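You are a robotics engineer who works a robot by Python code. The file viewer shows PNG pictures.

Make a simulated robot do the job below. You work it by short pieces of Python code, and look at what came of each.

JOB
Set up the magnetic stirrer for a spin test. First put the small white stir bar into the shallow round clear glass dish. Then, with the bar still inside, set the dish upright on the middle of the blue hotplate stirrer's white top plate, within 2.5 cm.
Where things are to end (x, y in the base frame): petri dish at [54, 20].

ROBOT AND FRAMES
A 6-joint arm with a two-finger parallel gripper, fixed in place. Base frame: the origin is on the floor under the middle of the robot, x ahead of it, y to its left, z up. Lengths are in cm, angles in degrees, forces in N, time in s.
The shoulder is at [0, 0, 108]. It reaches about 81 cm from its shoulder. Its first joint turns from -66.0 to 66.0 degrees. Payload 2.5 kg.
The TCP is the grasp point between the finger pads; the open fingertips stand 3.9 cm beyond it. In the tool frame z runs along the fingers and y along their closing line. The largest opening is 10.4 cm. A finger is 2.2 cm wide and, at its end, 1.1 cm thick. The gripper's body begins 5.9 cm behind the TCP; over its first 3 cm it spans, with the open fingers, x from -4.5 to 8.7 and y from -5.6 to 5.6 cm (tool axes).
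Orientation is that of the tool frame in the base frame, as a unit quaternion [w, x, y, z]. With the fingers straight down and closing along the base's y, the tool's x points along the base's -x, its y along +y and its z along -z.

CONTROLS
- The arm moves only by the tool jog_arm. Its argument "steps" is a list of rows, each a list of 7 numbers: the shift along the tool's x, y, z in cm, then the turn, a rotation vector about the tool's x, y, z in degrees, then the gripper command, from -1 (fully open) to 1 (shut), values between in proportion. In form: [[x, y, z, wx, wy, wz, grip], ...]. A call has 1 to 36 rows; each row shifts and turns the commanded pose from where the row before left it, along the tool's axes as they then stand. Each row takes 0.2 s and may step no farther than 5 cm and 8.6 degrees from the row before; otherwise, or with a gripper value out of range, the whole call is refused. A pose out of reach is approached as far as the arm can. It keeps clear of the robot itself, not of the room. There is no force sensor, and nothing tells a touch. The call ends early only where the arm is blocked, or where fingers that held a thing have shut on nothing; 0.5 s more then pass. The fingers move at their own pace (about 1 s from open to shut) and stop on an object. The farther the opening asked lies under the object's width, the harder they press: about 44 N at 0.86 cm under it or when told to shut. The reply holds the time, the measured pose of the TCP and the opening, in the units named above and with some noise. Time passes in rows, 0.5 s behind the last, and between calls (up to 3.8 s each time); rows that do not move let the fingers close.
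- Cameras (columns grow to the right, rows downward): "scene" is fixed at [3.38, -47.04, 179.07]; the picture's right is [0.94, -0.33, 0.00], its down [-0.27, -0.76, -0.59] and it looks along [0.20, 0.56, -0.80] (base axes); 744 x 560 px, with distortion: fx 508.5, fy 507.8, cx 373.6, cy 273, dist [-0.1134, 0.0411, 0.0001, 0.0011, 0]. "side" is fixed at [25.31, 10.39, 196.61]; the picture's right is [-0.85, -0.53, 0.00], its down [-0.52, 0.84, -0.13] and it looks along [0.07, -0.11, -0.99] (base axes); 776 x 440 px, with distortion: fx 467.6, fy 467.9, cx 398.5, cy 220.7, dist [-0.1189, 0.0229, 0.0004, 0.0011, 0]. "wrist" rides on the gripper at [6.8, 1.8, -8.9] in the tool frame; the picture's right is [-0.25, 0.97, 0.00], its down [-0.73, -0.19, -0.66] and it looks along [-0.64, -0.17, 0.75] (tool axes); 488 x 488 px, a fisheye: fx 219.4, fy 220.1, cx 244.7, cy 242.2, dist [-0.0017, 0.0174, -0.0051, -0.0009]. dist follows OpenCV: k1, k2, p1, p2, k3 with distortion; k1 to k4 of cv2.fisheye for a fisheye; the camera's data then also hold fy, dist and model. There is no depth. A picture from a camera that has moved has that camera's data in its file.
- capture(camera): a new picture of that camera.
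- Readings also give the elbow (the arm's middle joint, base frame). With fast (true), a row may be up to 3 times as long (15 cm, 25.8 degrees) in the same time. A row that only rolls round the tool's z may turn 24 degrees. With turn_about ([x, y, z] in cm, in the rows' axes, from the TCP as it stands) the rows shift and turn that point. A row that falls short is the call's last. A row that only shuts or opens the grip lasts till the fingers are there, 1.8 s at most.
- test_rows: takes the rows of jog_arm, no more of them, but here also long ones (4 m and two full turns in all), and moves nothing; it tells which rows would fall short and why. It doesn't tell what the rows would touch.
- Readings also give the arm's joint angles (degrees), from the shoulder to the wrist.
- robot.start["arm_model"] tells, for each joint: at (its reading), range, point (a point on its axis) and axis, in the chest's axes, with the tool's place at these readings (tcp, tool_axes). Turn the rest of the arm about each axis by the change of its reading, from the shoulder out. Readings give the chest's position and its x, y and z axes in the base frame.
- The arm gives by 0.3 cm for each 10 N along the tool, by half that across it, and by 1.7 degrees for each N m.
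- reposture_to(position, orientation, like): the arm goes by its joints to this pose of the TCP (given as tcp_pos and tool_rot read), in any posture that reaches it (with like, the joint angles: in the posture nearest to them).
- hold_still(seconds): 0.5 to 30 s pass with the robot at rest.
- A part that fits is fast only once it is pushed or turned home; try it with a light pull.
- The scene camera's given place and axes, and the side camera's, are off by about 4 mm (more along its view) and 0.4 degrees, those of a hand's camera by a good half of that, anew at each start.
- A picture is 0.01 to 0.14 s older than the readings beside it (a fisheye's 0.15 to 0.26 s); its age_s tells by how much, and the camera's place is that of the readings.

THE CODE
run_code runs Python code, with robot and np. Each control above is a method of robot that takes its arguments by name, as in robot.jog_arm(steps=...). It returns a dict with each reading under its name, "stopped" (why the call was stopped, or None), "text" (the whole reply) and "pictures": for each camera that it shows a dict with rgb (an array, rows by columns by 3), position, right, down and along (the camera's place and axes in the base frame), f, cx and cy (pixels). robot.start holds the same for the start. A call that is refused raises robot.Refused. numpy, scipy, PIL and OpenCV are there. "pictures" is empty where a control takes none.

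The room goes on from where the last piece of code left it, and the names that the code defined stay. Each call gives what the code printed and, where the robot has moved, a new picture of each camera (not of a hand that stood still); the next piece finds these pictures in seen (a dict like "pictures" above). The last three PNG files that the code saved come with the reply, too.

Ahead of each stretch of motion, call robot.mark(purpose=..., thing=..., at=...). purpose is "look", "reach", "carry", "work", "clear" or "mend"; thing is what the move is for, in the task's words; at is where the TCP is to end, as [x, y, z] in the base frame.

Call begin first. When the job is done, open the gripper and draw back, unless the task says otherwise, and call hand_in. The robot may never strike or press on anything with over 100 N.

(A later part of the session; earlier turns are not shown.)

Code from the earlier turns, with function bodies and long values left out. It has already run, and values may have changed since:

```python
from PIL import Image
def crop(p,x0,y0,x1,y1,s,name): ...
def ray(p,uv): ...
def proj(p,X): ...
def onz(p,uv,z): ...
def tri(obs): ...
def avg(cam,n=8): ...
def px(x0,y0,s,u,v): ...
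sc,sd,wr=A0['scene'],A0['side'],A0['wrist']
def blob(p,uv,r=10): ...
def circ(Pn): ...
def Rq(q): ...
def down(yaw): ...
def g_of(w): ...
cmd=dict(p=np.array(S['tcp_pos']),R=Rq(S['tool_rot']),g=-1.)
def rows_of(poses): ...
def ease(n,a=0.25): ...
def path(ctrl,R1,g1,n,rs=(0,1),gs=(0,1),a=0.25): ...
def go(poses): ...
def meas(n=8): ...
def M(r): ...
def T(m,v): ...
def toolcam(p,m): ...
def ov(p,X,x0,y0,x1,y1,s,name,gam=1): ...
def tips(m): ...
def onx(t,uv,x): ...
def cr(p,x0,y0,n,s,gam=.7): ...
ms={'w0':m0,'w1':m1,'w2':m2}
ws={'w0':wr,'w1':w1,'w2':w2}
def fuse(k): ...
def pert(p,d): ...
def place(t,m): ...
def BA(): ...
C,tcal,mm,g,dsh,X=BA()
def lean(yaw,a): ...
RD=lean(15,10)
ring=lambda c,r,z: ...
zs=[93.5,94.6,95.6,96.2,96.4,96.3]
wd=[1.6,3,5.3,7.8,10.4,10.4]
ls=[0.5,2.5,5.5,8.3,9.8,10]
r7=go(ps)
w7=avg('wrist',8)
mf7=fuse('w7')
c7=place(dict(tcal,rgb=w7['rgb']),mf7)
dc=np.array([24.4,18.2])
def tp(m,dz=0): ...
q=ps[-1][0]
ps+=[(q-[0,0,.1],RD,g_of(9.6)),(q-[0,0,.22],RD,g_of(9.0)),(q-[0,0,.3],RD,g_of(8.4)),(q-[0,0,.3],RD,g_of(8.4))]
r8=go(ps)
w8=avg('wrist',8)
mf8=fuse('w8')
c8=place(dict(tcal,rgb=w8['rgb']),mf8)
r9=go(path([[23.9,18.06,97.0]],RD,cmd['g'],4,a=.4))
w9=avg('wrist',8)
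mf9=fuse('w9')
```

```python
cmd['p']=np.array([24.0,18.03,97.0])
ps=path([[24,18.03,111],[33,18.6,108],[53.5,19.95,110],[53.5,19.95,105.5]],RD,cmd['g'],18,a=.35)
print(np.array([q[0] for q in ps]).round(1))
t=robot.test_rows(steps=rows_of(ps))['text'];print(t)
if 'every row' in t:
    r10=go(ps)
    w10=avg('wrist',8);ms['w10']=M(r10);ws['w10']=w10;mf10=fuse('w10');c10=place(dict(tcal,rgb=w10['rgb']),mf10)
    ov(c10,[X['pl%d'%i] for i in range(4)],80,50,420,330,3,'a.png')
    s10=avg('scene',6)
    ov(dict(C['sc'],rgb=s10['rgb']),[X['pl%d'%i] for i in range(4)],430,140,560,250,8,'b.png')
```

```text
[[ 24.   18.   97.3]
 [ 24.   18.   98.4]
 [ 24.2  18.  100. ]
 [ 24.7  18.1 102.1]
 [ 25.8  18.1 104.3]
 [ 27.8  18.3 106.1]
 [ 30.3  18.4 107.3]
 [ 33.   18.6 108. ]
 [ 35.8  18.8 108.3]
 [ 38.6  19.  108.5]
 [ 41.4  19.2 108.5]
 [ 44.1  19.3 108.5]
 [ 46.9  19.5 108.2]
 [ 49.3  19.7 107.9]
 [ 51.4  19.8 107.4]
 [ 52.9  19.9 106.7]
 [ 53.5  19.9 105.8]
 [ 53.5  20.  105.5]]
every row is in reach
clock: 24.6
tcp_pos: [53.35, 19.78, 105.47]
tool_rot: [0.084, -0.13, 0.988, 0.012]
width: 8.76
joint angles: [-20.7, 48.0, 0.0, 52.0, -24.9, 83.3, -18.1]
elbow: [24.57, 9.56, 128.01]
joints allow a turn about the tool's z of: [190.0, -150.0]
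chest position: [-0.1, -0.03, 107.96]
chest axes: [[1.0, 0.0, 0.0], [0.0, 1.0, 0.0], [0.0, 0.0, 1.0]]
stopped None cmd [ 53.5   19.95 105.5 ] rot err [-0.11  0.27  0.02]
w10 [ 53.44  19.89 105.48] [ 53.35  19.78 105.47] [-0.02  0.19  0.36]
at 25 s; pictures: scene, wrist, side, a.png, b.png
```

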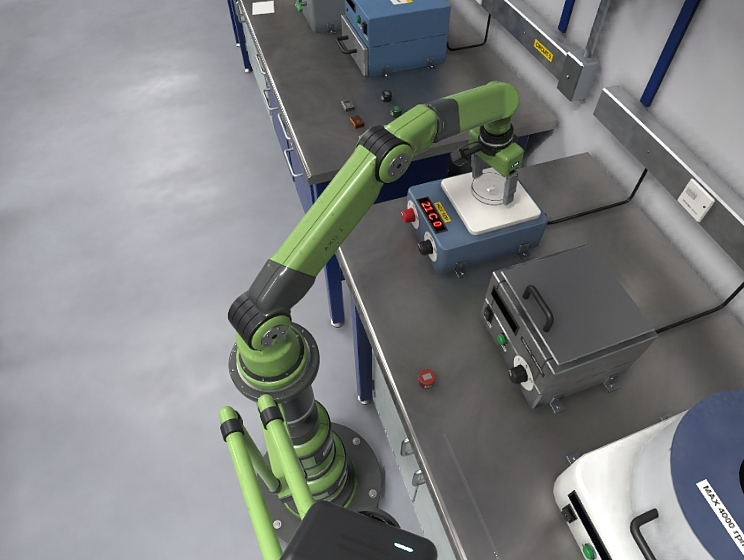

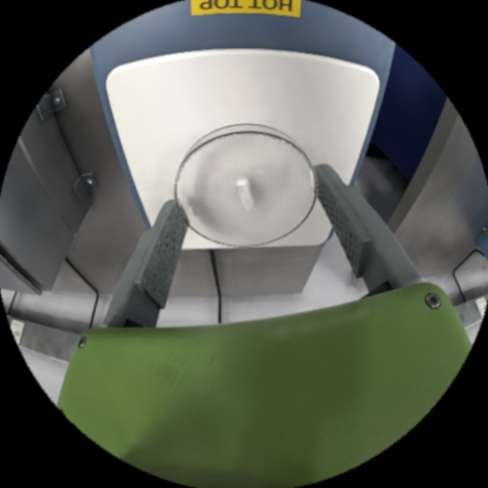

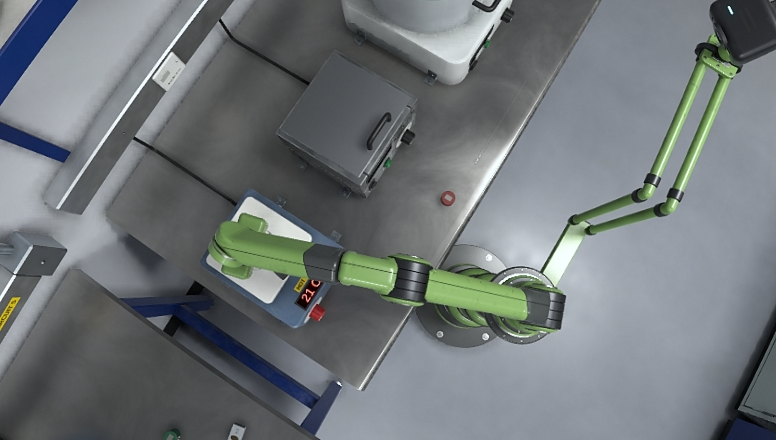

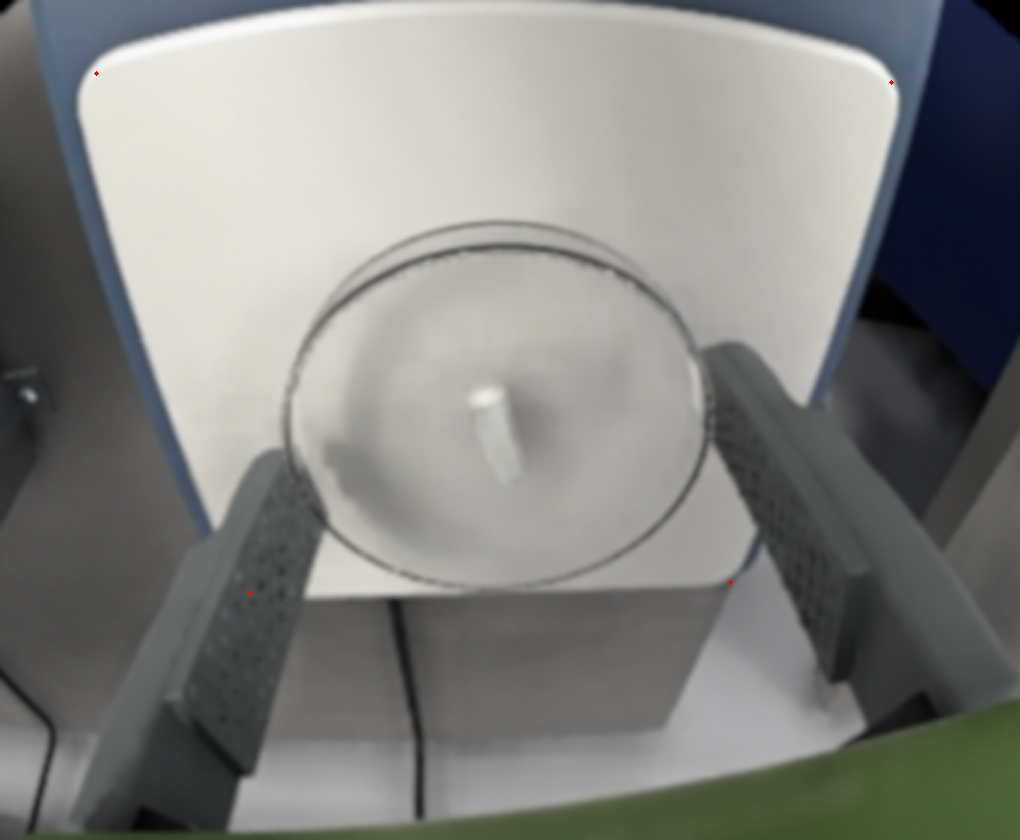

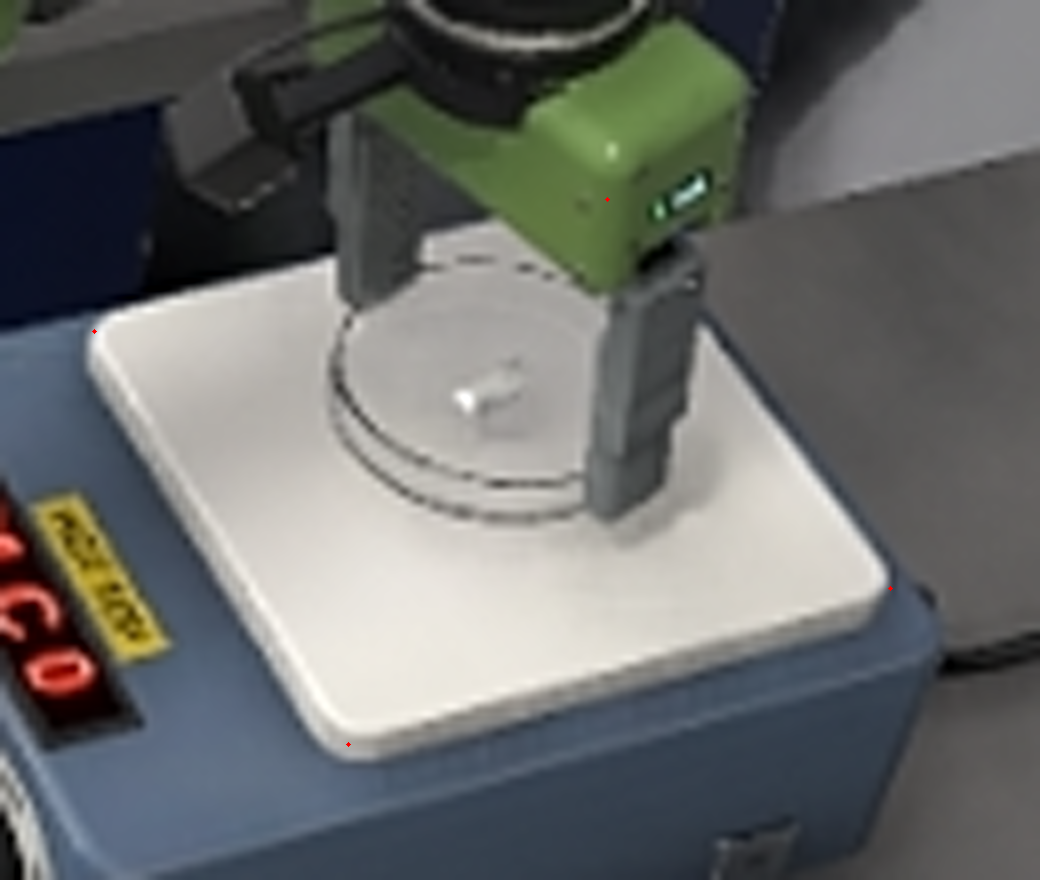

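```python
from scipy.ndimage import map_coordinates
def edge(cam,rgb,side,ts,z=99.4):
    n=np.array({'+x':[1,0],'-x':[-1,0],'+y':[0,1],'-y':[0,-1]}[side]);tn=np.abs(n[::-1]);out=[]
    for t in ts:
        s=np.linspace(7.7,9.3,161);Pn=np.c_[np.array([54.05,20.1])+t*tn+s[:,None]*n,np.full(len(s),z)]
        uv=proj(cam,Pn);v=map_coordinates((rgb[...,0]/255.)**1.5,[uv[:,1],uv[:,0]],order=1)
        h=(v[:30].mean()+v[-25:].mean())/2;i=np.argmax(v<h);out.append(uv[i])
    return np.array(out)
ED={'sd':(C['sd'],sd['rgb'],{s:np.linspace(-6,6,9) for s in('+x','-x','+y','-y')}),
'sc':(C['sc'],sc['rgb'],{s:np.linspace(-6,6,9) for s in('+x','+y')}),
'w0':(C['w0'],wr['rgb'],{s:np.linspace(-6,6,9) for s in('+x','+y','-y')}),
'w10':(c10,w10['rgb'],{'+x':np.linspace(3,6,5),'-x':np.linspace(-6,6,9),'+y':np.linspace(-6.5,-2,7),'-y':np.linspace(-6.5,1,7)})}
for k,(cam,rgb,sides) in ED.items():
    for z in(99.0,99.4,99.8):
        print(k,z,{s:round(float(np.median(onz(cam,edge(cam,rgb,s,ts),z)[:,'xy'.index(s[1])])),2) for s,ts in sides.items()})
rim10=[px(80,50,3,*u) for u in[(500,246),(420,256),(350,295),(300,355),(286,420),(300,478),(345,535),(410,574),(500,589),(580,574),(660,528),(705,455),(706,375),(665,304),(590,260)]]
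for z in(102.4,102.6,102.8):print(z,circ(onz(c10,rim10,z)))
```

```text
sd 99.0 {'+x': 62.78, '-x': 45.58, '+y': 28.74, '-y': 11.67}
sd 99.4 {'+x': 62.62, '-x': 45.49, '+y': 28.66, '-y': 11.66}
sd 99.8 {'+x': 62.47, '-x': 45.41, '+y': 28.59, '-y': 11.66}
sc 99.0 {'+x': 62.74, '+y': 29.15}
sc 99.4 {'+x': 62.45, '+y': 28.77}
sc 99.8 {'+x': 62.15, '+y': 28.39}
w0 99.0 {'+x': 63.39, '+y': 28.46, '-y': 11.06}
w0 99.4 {'+x': 62.79, '+y': 28.49, '-y': 11.34}
w0 99.8 {'+x': 62.19, '+y': 28.52, '-y': 11.62}
w10 99.0 {'+x': 63.14, '-x': 45.39, '+y': 28.9, '-y': 11.15}
w10 99.4 {'+x': 62.63, '-x': 45.39, '+y': 28.63, '-y': 11.38}
w10 99.8 {'+x': 62.12, '-x': 45.39, '+y': 28.36, '-y': 11.61}
102.4 (array([54.07, 20.03,  4.53]), np.float64(0.12))
102.6 (array([53.9 , 20.01,  4.45]), np.float64(0.12))
102.8 (array([53.74, 20.  ,  4.36]), np.float64(0.12))
at 25 s; pictures: none, as the robot has not moved
```

```python
cmd['p']=np.array([53.42,19.87,105.48])
r11=go(path([[53.51,19.89,103.5]],RD,cmd['g'],6,a=.5))
w11=avg('wrist',8);ms['w11']=M(r11);ws['w11']=w11;mf11=fuse('w11');c11=place(dict(tcal,rgb=w11['rgb']),mf11)
ov(dict(c10,rgb=w11['rgb']),onz(c10,rim10,102.6),140,105,360,290,5,'a.png')
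s11=avg('scene',6)
ov(dict(C['sc'],rgb=s11['rgb']),ring([54.02,20.04],4.4,99.55)[::2],430,140,560,250,8,'b.png')
```

```text
clock: 25.8
tcp_pos: [53.45, 19.76, 103.88]
tool_rot: [0.085, -0.131, 0.988, 0.011]
width: 8.76
joint angles: [-20.7, 48.8, 0.0, 53.9, -23.7, 79.7, -16.8]
elbow: [24.85, 9.53, 127.72]
joints allow a turn about the tool's z of: [180.0, -150.0]
chest position: [-0.11, -0.03, 107.96]
chest axes: [[1.0, 0.0, 0.0001], [0.0, 1.0, 0.0], [-0.0001, 0.0, 1.0]]
stopped None cmd [ 53.51  19.89 103.5 ] rot err [ 0.01  0.17 -0.11]
w11 [ 53.69  19.97 103.93] [ 53.45  19.76 103.88] [0.06 0.01 0.15]
at 26 s; pictures: scene, wrist, side, a.png, b.png
```

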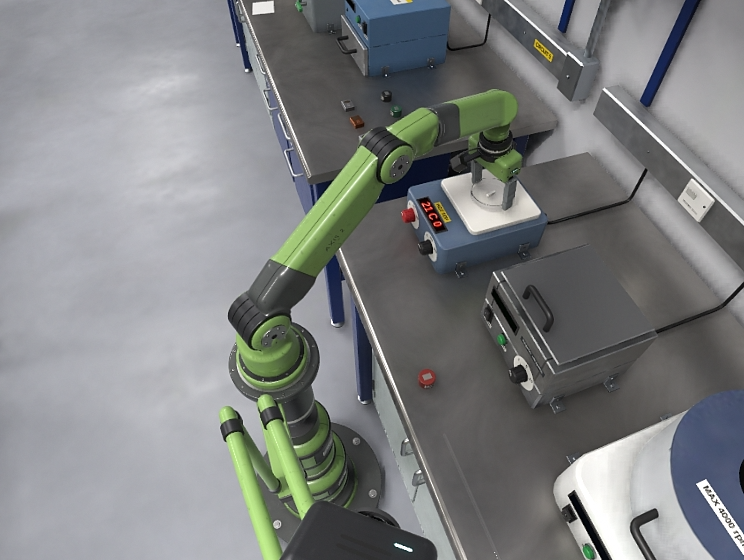

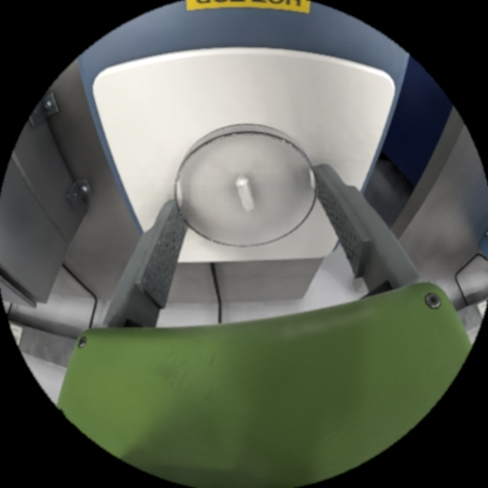

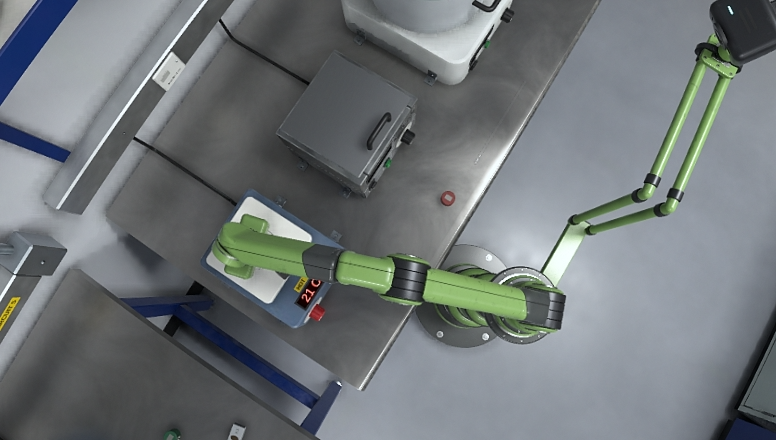

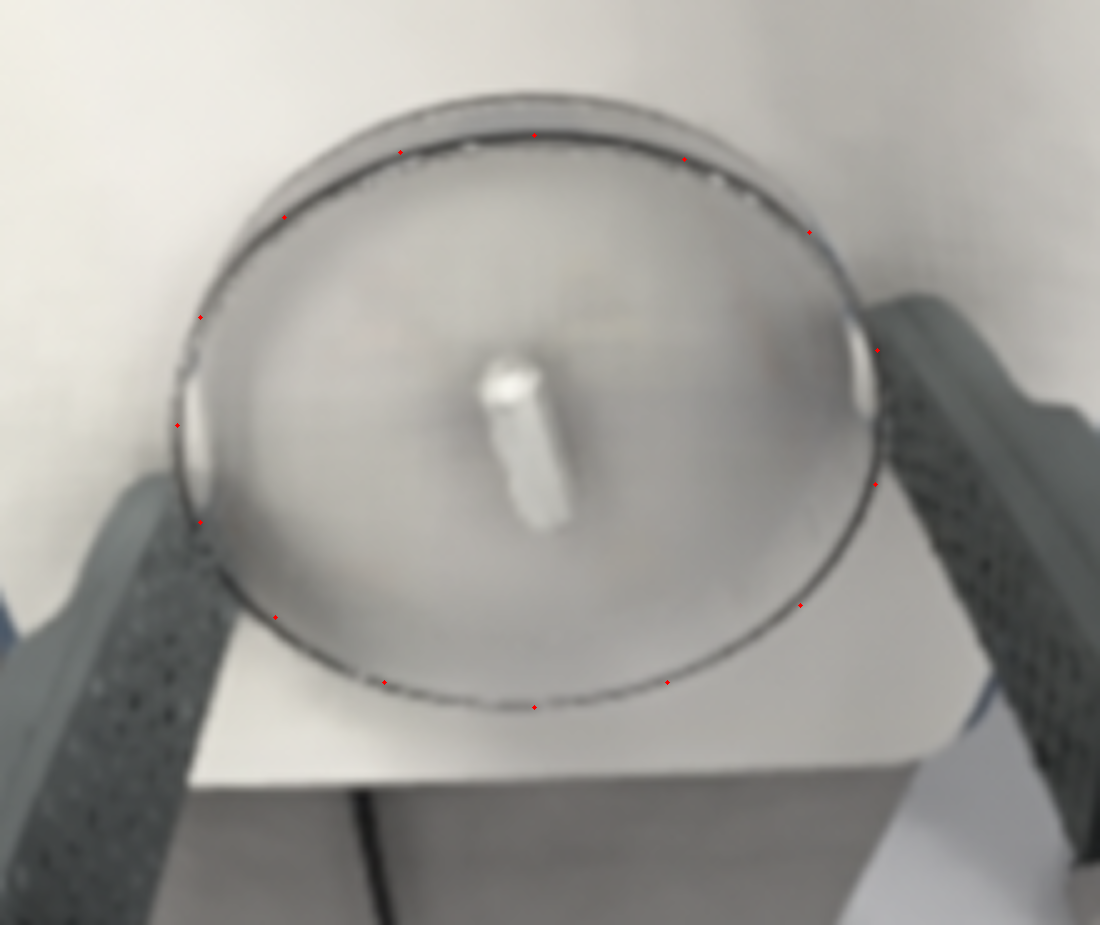

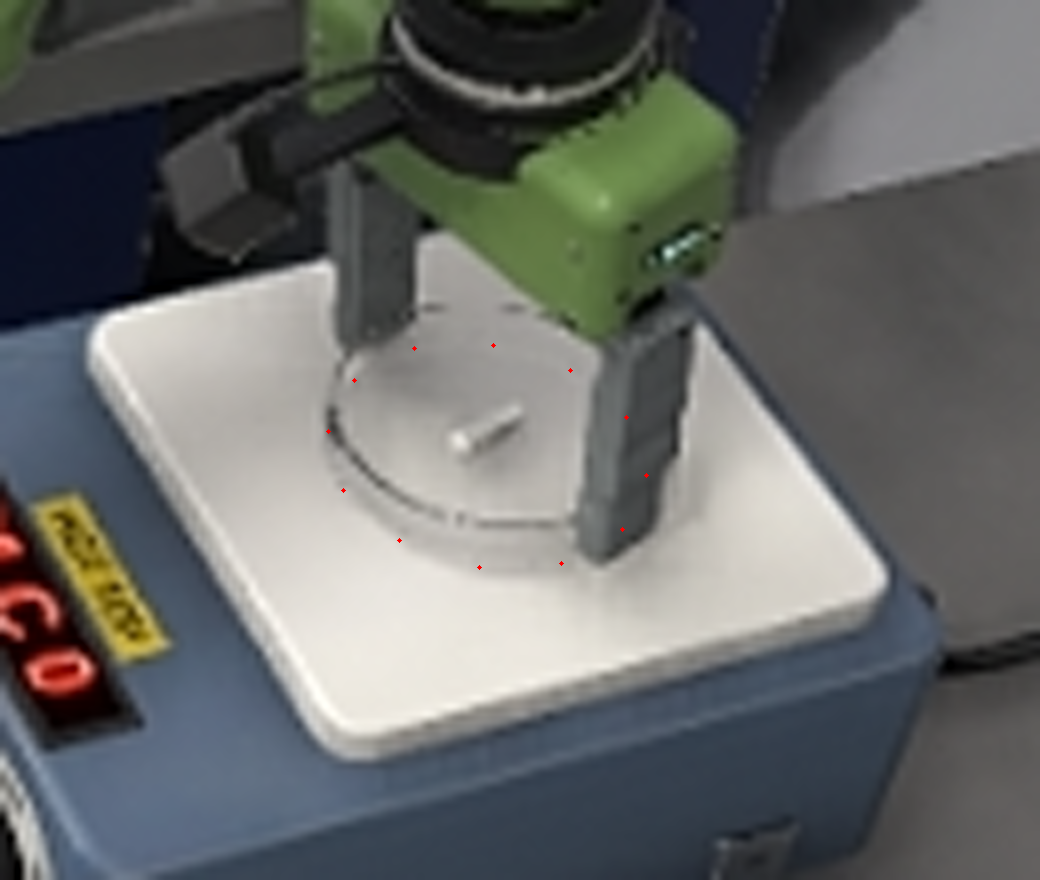

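```python
robot.mark(purpose='clear',thing='petri dish',at=[40,18,118])
q=cmd['p'].copy();sv=dict(cmd)
pre=[(q+[0,0,.3],RD,g_of(9.6)),(q+[0,0,.45],RD,-1),(q+[0,0,.55],RD,-1)]
cmd['p'],cmd['R'],cmd['g']=pre[-1]
post=path([[53.51,19.89,112],[50,19.5,115],[40,18,118]],RD,-1,10,a=.4)
cmd.update(sv)
ps=pre+post
t=robot.test_rows(steps=rows_of(ps))['text'];print(t)
if 'every row' in t:
    r12=go(ps)
    w12=avg('wrist',8);ms['w12']=M(r12);ws['w12']=w12;mf12=fuse('w12');c12=place(dict(tcal,rgb=w12['rgb']),mf12)
    ov(c12,ring([54.0,20.0],4.4,101.0)[::2],165,140,335,300,6,'a.png')
    s12=avg('scene',6)
    ov(dict(C['sc'],rgb=s12['rgb']),ring([54.0,20.0],4.4,101.0)[::2],430,140,560,250,8,'b.png')
    Image.fromarray(np.clip(np.abs(s12['rgb'].astype(int)-sc['rgb'])*4,0,255).astype(np.uint8)).save('c.png')
```

```text
every row is in reach
clock: 28.8
tcp_pos: [39.88, 18.01, 118.09]
tool_rot: [0.086, -0.131, 0.988, 0.012]
width: 10.4
joint angles: [-25.0, 18.5, 0.0, 76.7, -28.0, 89.3, -16.1]
elbow: [11.81, 5.57, 138.53]
joints allow a turn about the tool's z of: [180.0, -150.0]
chest position: [-0.1, -0.03, 107.96]
chest axes: [[1.0, 0.0, 0.0], [0.0, 1.0, 0.0], [0.0, 0.0, 1.0]]
stopped None cmd [ 40.  18. 118.] rot err [-0.09  0.04 -0.1 ]
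w12 [ 39.92  17.96 118.37] [ 39.88  18.01 118.09] [-0.08  0.03  0.12]
at 29 s; pictures: scene, wrist, side, a.png, b.png, c.png
```

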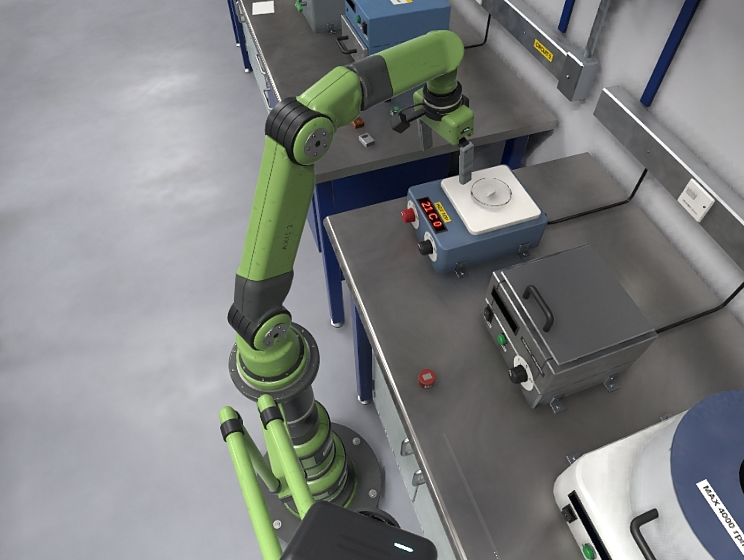

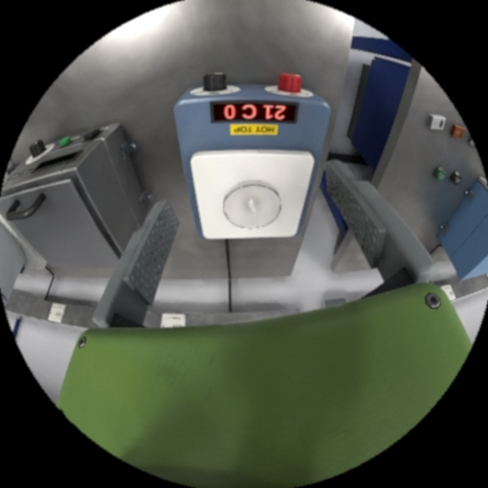

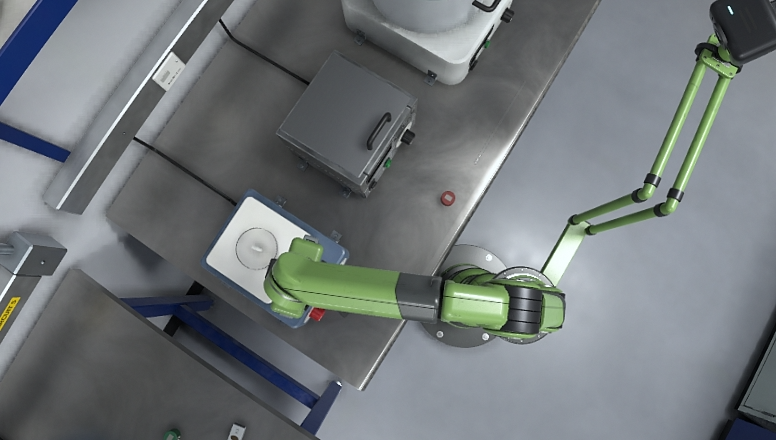

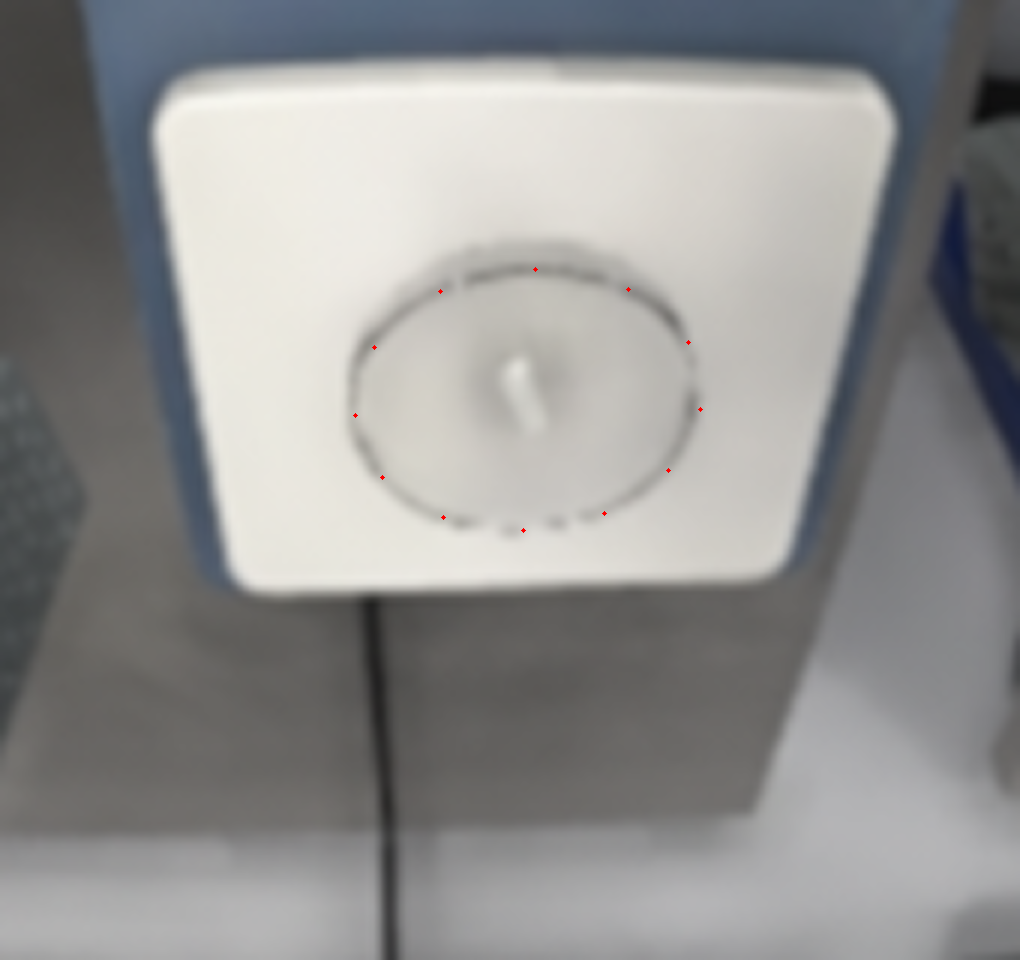

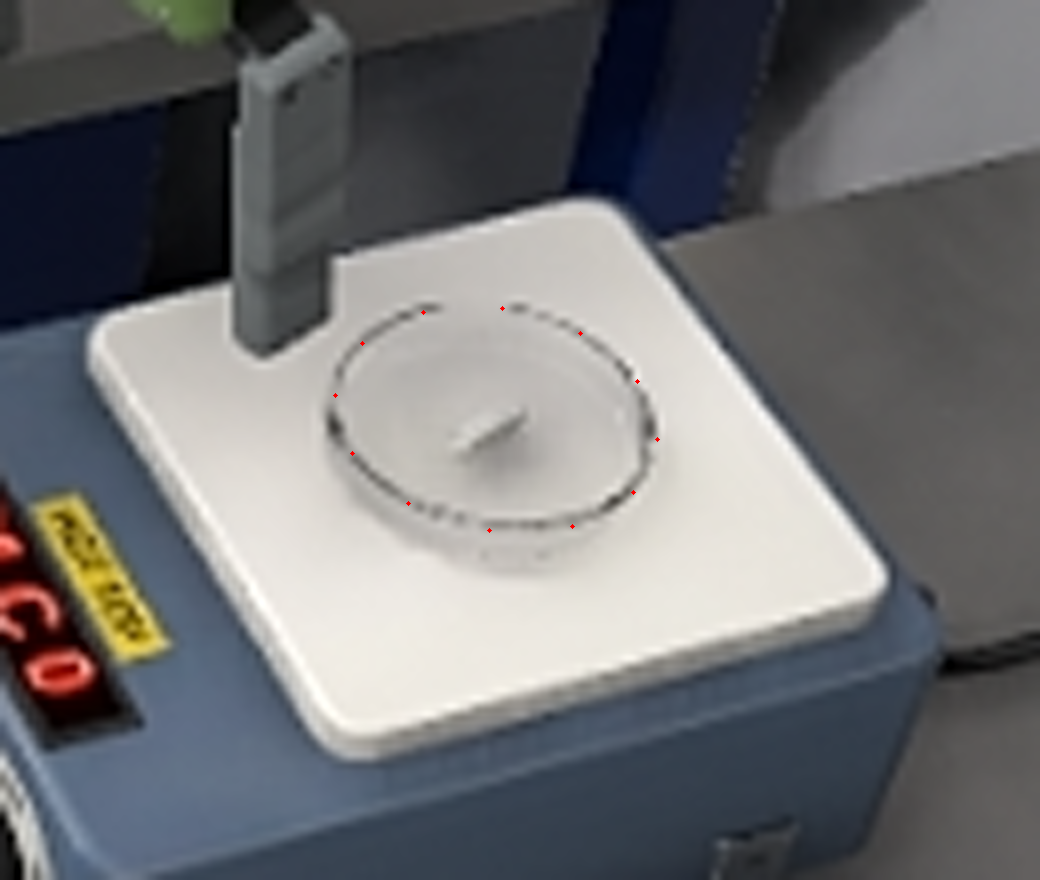

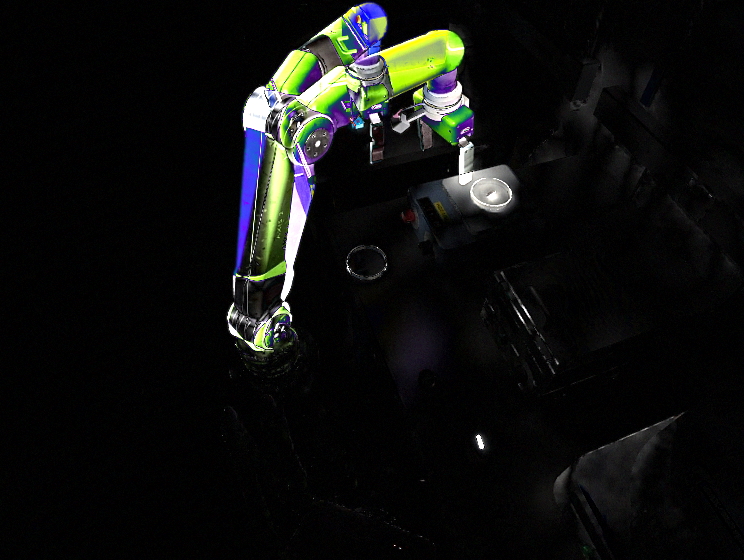

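Request:
hand_in()

```text
Handed in.
```

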